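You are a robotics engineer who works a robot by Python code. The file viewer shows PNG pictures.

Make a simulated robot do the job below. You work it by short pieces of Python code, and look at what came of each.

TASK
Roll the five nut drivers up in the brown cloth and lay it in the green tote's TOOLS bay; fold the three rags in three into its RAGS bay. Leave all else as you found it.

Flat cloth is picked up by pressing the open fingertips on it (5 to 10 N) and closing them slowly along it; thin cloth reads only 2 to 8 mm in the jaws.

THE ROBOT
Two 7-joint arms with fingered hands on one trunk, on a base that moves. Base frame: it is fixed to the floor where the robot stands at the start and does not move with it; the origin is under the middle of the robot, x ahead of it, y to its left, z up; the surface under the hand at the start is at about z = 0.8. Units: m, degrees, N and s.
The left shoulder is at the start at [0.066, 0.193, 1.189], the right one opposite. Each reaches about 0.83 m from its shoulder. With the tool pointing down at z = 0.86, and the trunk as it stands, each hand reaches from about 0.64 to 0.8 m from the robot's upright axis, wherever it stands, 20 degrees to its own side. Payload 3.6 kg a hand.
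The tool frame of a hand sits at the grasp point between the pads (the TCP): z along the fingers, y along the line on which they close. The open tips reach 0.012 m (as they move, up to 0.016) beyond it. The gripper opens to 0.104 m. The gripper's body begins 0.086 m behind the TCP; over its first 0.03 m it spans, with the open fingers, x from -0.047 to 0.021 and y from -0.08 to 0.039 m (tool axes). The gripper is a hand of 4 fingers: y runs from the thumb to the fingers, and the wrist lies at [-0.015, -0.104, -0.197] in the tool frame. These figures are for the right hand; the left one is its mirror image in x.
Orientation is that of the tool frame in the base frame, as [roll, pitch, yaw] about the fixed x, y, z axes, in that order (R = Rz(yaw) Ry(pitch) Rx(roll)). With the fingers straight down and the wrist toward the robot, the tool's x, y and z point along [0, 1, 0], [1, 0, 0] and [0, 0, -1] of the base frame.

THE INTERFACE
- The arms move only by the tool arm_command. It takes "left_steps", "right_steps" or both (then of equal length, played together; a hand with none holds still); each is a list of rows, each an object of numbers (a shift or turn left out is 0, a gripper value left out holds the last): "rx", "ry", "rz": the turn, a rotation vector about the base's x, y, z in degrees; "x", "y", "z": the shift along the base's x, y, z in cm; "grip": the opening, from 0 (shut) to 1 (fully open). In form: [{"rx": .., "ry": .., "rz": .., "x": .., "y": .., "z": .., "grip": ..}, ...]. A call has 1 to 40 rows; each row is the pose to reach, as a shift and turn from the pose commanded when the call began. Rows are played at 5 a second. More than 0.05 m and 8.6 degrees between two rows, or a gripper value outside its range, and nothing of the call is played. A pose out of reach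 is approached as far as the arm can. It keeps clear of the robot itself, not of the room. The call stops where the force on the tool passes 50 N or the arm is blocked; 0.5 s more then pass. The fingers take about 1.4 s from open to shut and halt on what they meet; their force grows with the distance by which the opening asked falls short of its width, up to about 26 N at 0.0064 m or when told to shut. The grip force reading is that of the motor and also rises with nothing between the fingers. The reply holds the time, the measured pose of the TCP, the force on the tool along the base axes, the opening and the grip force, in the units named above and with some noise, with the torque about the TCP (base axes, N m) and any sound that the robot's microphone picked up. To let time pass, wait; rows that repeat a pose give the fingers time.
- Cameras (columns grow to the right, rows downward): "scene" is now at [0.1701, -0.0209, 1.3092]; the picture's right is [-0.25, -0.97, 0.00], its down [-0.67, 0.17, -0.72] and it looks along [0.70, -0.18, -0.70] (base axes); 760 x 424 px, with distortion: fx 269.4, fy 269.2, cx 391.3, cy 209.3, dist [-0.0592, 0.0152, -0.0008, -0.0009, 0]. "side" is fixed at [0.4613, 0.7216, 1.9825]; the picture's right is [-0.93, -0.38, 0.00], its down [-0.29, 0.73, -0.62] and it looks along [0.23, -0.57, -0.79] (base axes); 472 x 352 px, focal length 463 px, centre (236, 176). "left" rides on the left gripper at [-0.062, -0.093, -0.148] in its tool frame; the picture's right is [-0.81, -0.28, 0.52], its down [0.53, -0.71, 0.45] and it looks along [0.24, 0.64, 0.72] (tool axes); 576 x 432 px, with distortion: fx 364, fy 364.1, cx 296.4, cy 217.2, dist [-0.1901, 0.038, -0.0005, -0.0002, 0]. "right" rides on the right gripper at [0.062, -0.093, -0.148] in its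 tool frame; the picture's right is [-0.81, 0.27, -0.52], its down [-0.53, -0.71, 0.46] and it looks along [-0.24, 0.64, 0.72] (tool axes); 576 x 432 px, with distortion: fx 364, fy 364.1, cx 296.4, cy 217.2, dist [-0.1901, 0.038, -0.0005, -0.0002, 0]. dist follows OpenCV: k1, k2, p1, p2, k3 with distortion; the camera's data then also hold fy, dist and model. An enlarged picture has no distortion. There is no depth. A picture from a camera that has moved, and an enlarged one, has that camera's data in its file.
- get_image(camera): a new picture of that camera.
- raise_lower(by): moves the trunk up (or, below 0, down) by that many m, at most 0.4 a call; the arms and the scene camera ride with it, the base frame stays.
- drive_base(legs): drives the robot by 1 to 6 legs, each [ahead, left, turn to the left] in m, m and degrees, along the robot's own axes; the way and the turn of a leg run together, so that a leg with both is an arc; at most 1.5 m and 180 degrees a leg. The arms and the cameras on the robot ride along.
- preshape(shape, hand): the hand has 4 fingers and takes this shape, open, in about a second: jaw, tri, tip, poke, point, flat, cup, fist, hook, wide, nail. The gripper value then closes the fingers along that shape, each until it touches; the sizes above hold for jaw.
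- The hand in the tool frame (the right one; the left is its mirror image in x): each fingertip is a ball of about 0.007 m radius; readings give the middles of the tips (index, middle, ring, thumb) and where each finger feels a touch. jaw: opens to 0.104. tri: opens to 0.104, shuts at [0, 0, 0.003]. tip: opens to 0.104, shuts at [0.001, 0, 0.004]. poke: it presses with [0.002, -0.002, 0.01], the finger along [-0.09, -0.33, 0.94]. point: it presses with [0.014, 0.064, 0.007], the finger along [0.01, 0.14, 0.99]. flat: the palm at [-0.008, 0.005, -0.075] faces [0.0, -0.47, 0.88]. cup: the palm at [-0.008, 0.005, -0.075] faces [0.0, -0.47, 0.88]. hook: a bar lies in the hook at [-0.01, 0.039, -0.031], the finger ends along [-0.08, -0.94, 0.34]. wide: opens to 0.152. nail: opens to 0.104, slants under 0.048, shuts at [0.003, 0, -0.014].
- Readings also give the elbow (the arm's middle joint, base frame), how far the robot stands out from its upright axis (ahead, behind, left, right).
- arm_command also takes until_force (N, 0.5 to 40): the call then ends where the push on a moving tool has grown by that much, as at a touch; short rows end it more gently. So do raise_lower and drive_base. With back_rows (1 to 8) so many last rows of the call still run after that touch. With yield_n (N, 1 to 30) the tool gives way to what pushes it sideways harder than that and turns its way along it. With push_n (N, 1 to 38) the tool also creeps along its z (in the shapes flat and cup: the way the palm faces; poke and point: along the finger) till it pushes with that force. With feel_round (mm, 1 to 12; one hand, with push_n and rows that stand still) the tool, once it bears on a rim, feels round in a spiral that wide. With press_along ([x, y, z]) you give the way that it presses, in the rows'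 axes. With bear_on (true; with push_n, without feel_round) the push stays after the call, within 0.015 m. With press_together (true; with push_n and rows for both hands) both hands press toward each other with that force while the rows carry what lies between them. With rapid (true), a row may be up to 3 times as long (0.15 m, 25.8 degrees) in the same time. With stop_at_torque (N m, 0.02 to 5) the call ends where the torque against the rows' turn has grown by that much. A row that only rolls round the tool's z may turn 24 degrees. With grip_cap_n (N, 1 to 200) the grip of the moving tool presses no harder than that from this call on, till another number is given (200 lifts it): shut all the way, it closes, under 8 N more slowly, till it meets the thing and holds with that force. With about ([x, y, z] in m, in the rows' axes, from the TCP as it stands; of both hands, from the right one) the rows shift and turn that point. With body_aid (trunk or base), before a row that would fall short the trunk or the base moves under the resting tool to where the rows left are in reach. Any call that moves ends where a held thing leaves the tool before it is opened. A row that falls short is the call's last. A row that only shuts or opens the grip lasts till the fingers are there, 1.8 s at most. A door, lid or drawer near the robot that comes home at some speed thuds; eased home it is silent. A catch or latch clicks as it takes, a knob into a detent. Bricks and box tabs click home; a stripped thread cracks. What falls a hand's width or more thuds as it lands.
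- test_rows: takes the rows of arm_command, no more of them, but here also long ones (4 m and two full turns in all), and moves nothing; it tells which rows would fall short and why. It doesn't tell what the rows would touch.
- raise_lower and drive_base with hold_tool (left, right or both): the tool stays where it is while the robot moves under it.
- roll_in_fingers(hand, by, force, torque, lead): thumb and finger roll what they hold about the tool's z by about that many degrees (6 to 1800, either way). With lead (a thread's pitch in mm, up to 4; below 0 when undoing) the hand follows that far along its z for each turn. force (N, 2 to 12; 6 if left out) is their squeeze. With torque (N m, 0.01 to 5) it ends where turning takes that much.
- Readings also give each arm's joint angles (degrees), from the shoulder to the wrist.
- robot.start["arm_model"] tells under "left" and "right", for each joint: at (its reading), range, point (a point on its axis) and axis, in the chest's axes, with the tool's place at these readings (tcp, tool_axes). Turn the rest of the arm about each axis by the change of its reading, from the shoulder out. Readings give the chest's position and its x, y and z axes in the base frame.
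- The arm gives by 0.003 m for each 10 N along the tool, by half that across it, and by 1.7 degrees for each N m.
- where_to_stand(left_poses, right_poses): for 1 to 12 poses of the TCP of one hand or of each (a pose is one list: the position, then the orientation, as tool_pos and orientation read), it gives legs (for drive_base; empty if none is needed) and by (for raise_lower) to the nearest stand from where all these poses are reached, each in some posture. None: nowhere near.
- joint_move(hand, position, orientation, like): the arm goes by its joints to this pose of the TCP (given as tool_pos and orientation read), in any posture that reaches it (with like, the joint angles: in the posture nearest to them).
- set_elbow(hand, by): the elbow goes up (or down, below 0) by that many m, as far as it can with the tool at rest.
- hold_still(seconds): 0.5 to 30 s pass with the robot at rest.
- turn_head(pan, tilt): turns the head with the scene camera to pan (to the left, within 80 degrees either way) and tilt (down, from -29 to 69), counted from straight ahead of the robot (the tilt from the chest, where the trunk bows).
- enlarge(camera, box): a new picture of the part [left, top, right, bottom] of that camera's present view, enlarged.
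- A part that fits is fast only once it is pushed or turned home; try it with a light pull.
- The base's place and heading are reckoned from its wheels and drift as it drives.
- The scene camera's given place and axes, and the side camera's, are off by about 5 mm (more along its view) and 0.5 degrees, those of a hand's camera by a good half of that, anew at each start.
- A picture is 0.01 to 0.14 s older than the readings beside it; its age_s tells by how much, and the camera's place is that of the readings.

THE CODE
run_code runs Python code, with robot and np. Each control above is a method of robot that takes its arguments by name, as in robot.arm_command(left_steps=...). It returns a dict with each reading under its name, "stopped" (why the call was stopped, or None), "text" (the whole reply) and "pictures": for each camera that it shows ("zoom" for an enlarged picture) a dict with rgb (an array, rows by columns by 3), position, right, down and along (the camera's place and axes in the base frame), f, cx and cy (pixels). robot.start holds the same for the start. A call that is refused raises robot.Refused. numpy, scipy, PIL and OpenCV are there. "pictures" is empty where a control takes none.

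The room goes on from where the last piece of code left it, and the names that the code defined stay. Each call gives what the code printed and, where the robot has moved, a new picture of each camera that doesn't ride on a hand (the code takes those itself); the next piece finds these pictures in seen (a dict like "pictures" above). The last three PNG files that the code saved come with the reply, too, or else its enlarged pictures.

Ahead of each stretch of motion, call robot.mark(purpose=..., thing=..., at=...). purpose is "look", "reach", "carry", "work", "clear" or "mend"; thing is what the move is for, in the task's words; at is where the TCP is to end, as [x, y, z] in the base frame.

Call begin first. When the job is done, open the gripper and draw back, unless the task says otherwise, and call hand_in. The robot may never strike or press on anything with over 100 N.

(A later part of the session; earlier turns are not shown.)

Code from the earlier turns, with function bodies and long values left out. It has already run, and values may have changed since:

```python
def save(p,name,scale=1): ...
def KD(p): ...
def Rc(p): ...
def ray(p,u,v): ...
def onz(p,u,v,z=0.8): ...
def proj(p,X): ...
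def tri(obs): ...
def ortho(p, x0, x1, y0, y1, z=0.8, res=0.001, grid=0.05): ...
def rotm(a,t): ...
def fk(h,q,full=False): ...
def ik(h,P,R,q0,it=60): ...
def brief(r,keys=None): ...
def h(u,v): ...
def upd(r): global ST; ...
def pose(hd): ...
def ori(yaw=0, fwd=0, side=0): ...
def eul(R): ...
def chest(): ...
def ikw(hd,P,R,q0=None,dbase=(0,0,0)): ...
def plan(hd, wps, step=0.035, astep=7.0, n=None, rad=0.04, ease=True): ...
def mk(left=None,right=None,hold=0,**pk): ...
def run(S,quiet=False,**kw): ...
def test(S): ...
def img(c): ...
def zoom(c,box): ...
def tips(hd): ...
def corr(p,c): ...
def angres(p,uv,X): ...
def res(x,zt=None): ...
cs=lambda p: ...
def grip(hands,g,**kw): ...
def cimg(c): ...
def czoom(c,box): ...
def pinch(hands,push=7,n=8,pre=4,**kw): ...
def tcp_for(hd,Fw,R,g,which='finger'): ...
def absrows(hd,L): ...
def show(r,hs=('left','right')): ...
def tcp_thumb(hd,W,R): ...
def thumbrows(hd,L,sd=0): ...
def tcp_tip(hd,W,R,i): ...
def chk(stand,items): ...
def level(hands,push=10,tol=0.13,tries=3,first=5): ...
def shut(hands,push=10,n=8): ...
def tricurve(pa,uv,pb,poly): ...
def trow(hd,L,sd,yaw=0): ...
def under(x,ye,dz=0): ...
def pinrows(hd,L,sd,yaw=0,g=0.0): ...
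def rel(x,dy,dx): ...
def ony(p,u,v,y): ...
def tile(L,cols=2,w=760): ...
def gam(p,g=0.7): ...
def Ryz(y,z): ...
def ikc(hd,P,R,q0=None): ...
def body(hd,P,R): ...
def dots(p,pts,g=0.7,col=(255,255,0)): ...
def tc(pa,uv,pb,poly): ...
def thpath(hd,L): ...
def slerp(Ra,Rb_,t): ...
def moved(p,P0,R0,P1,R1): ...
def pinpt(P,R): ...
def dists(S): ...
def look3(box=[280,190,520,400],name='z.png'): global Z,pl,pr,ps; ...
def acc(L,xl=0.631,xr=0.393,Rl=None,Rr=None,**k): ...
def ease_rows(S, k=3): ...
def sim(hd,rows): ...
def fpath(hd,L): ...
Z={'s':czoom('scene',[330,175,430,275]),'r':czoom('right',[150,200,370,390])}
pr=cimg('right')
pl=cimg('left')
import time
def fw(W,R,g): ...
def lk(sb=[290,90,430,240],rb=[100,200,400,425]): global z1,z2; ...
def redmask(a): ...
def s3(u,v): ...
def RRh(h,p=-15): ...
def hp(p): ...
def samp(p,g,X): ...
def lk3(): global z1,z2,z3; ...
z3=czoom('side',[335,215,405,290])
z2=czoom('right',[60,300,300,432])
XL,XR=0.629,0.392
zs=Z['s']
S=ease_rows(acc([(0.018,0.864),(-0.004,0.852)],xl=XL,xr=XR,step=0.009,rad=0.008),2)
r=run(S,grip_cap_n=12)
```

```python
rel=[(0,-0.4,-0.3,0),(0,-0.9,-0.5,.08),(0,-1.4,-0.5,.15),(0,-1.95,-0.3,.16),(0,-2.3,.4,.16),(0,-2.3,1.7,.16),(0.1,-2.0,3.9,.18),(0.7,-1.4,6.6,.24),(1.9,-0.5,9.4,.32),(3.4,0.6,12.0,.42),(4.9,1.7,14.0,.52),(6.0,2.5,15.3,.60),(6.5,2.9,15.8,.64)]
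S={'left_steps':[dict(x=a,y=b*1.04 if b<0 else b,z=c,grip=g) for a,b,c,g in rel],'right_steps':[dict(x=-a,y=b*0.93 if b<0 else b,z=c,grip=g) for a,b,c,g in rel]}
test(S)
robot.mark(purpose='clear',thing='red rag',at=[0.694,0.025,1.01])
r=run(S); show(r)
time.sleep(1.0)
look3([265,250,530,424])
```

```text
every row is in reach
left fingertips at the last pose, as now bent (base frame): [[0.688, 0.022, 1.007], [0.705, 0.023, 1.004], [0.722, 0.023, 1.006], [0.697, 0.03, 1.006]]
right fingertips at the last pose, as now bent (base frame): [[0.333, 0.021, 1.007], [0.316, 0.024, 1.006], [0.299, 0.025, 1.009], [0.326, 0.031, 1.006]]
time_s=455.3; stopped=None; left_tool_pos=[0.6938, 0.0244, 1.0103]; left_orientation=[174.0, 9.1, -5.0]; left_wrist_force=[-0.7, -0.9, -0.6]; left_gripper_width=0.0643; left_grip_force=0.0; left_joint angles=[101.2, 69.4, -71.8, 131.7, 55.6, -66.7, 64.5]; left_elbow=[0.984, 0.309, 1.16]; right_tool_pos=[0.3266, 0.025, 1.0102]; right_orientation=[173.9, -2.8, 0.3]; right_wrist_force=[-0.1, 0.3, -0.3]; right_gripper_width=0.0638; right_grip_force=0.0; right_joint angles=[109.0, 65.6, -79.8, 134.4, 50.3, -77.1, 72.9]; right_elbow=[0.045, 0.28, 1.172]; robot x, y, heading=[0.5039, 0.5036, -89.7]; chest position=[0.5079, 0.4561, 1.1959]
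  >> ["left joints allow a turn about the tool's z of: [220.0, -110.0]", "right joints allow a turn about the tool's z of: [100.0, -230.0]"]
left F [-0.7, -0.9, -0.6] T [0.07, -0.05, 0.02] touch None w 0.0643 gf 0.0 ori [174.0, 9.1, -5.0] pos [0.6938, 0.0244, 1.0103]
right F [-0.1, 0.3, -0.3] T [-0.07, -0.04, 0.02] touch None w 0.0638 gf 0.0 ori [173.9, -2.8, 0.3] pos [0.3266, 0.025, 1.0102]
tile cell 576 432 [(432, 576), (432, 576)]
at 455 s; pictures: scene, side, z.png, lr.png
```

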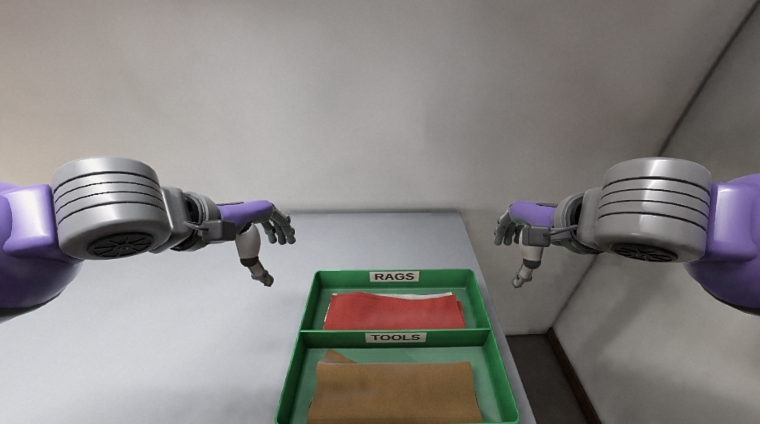

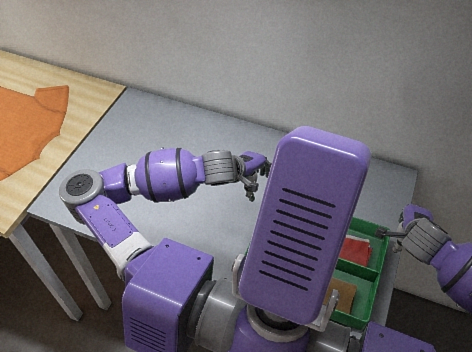

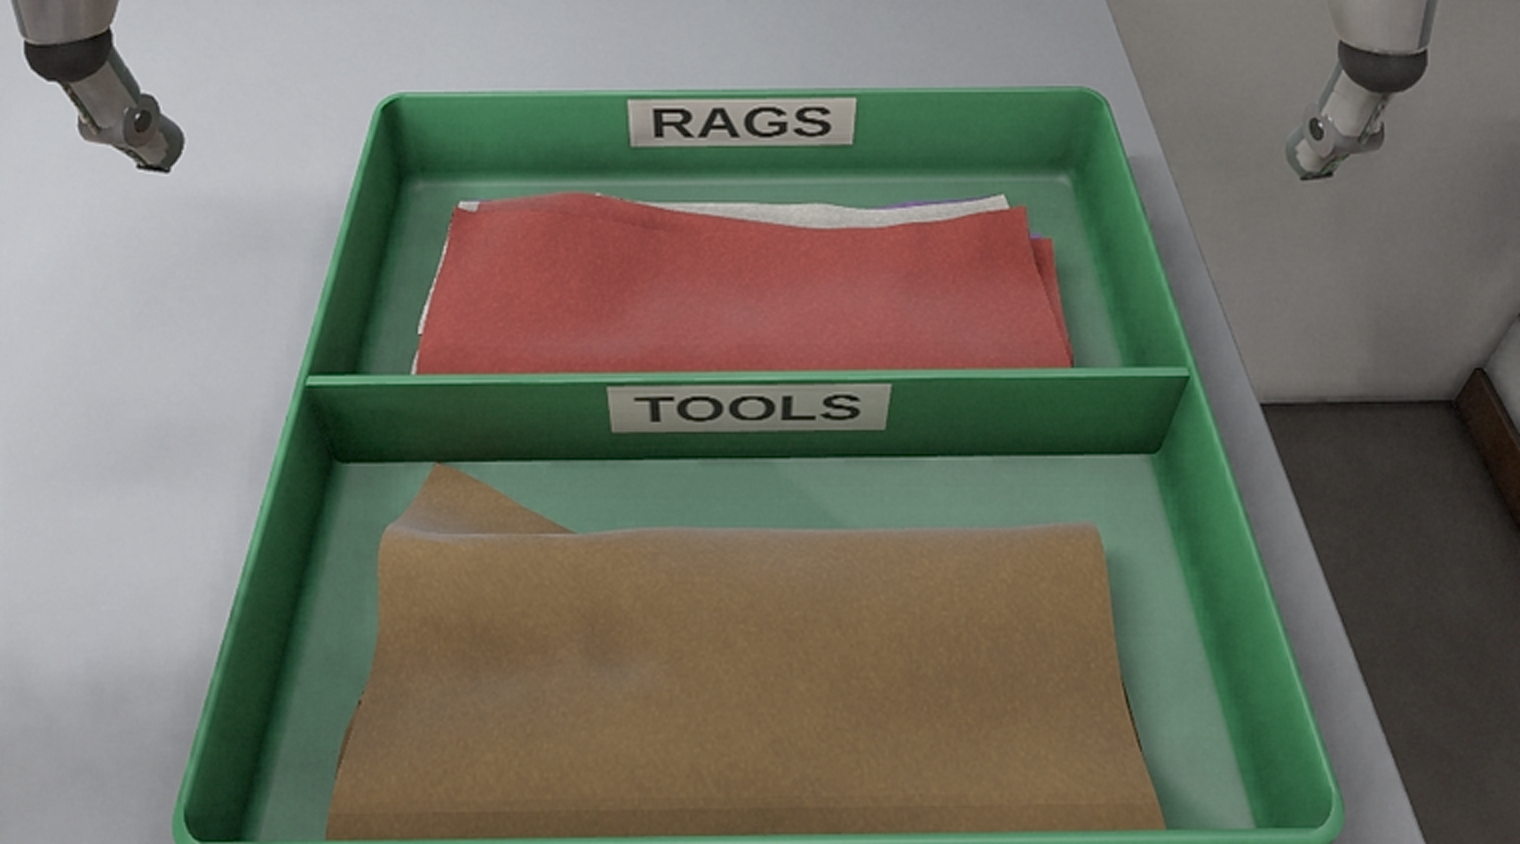

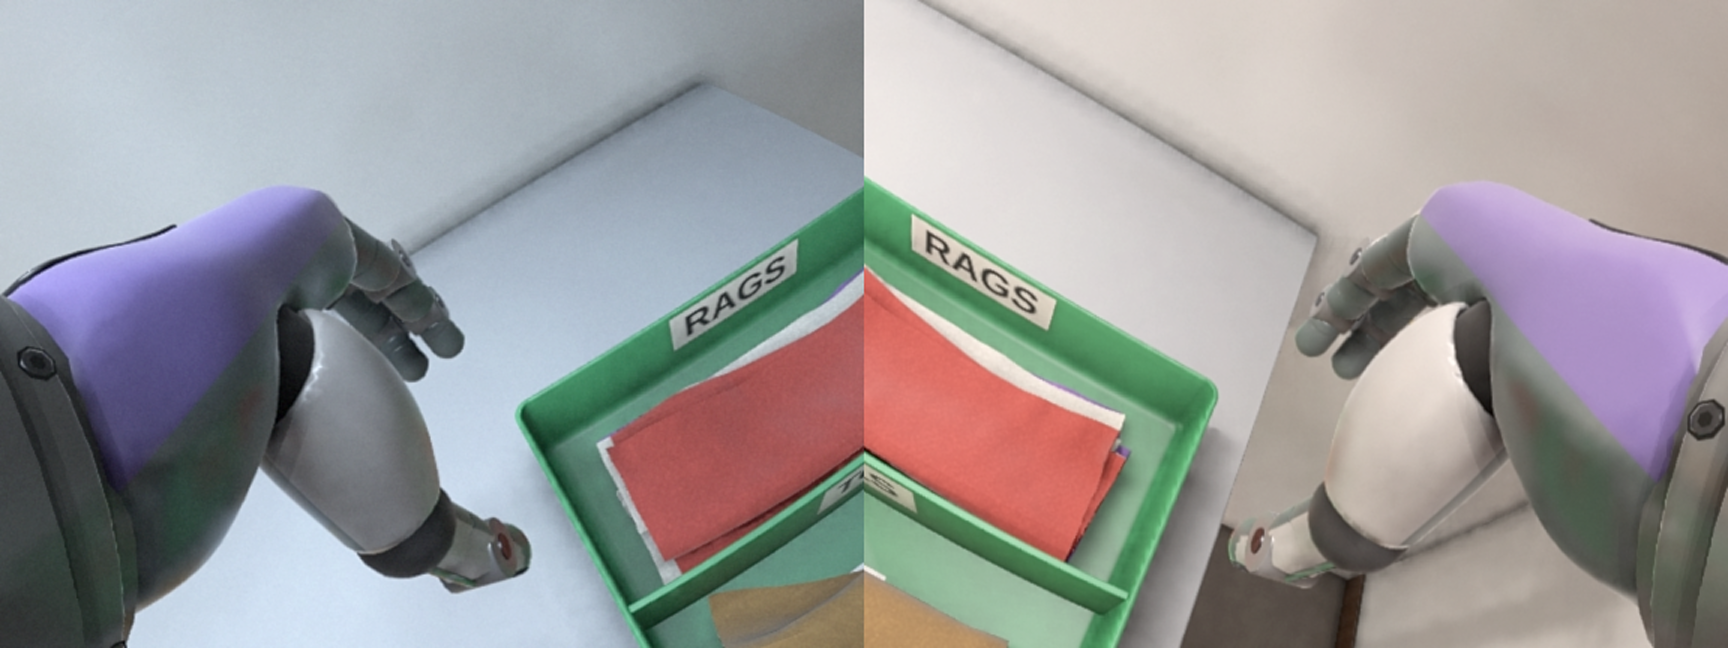

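```python
z2=czoom('right',[0,350,110,432]); save(gam(z2,0.9),'a.png',2)
z4=czoom('left',[456,345,576,432]); save(gam(z4,0.7),'b.png',2)
z1=czoom('scene',[295,335,495,424]); save(gam(z1,0.6),'c.png',2)
zs=Z['s']
for nm,u,v in [('red farL',457,208),('farR',1025,207),('farmid',830,228)]: print(nm,onz(zs,u/2,v/2,0.83))
print('fold2 L',onz(pl,665/1.5,560/1.5,0.828),'fold2 R',onz(pr,(1070-864)/1.5,555/1.5,0.826))
```

```text
red farL [ 0.6423 -0.039   0.83  ]
farR [ 0.374  -0.0411  0.83  ]
farmid [ 0.4667 -0.029   0.83  ]
fold2 L [0.6459 0.043  0.828 ] fold2 R [0.3657 0.0432 0.826 ]
at 455 s; pictures: a.png, b.png, c.png
```

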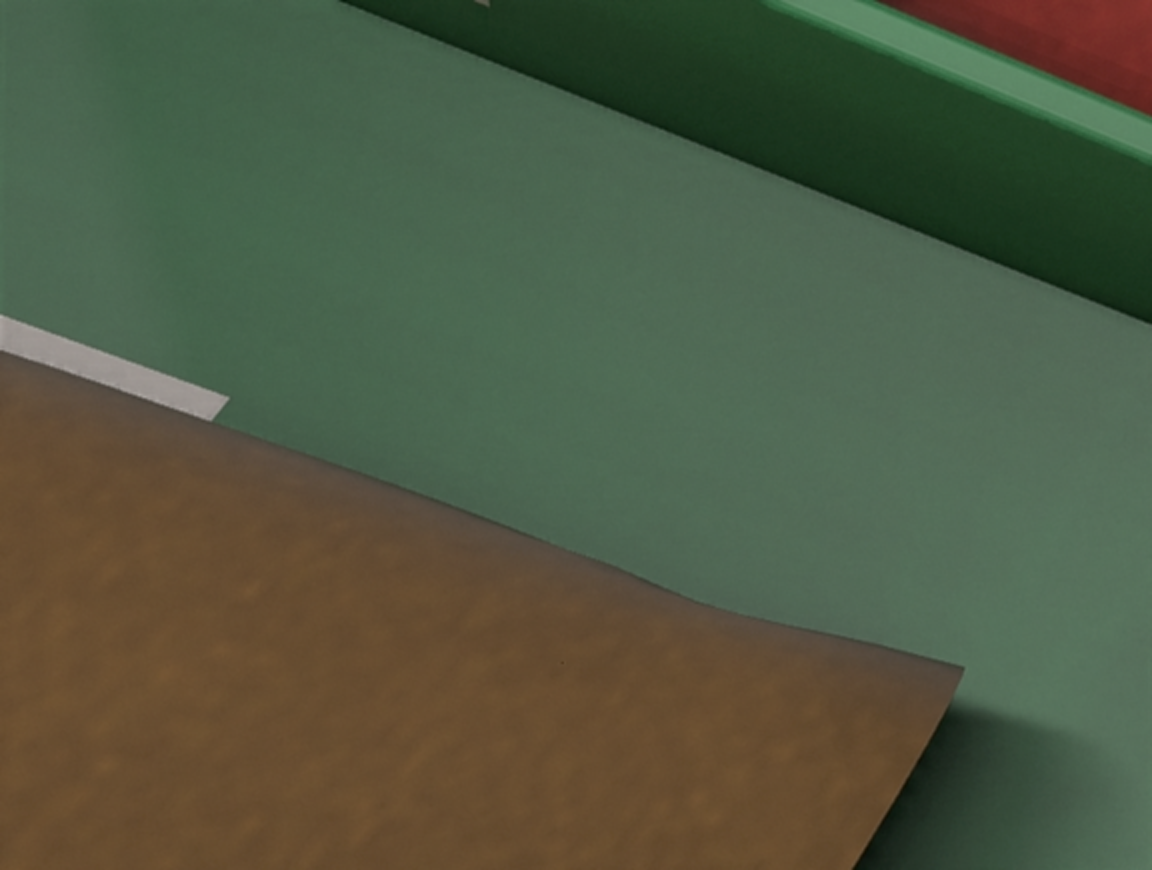

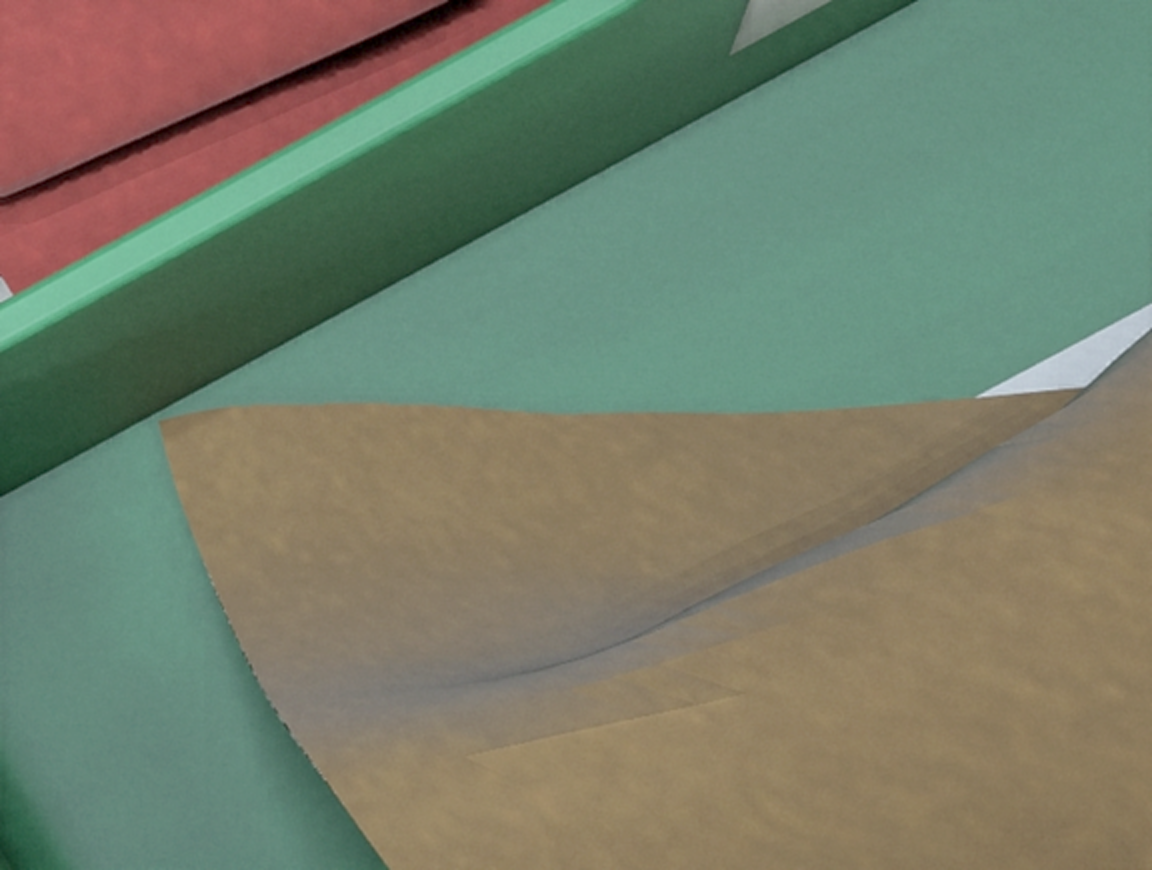

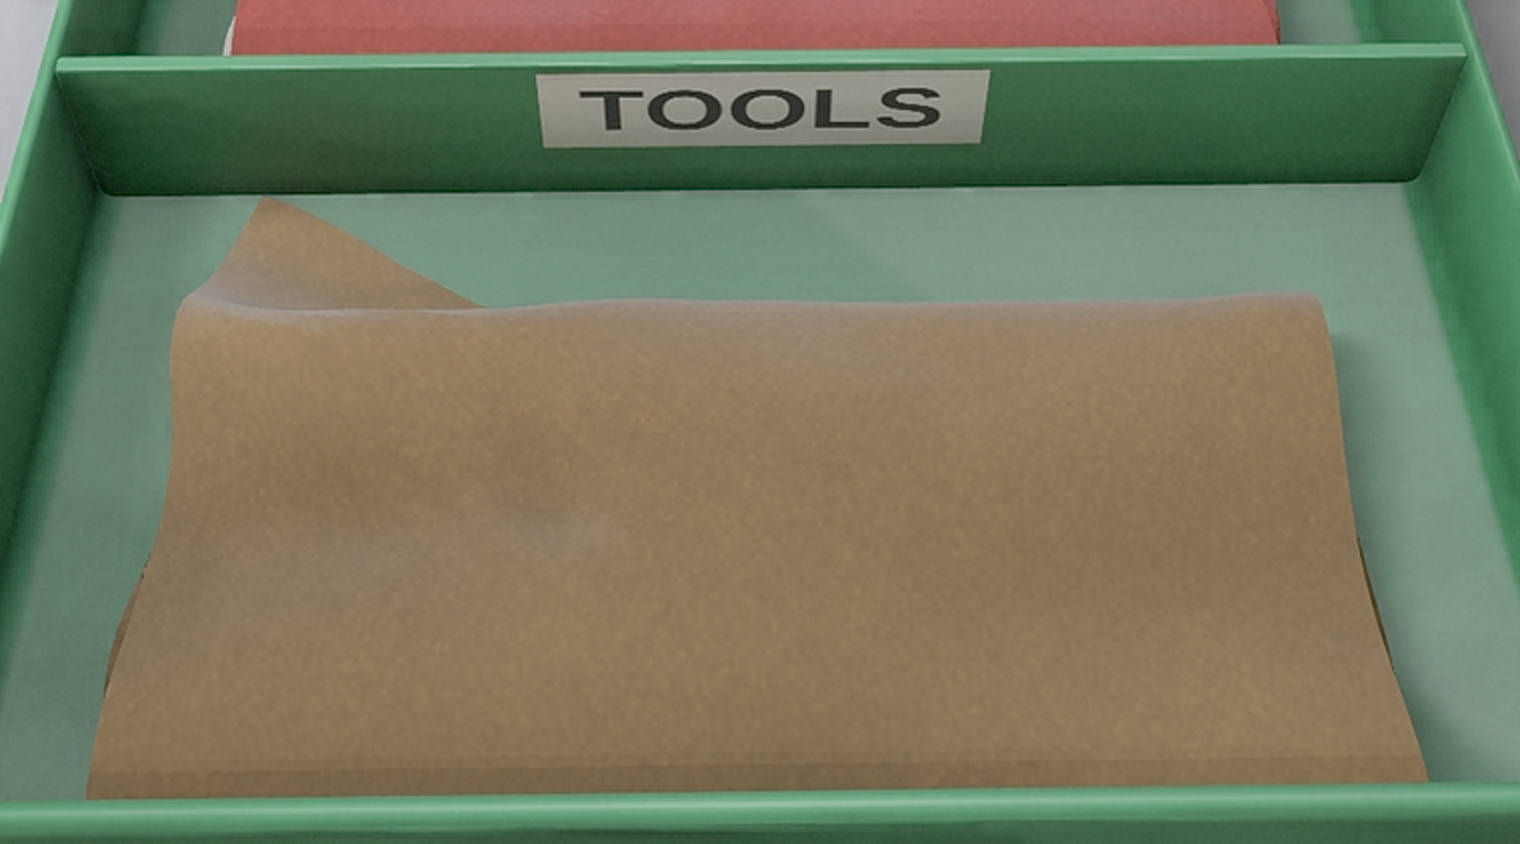

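Request:
hand_in()

```text
Handed in.
```

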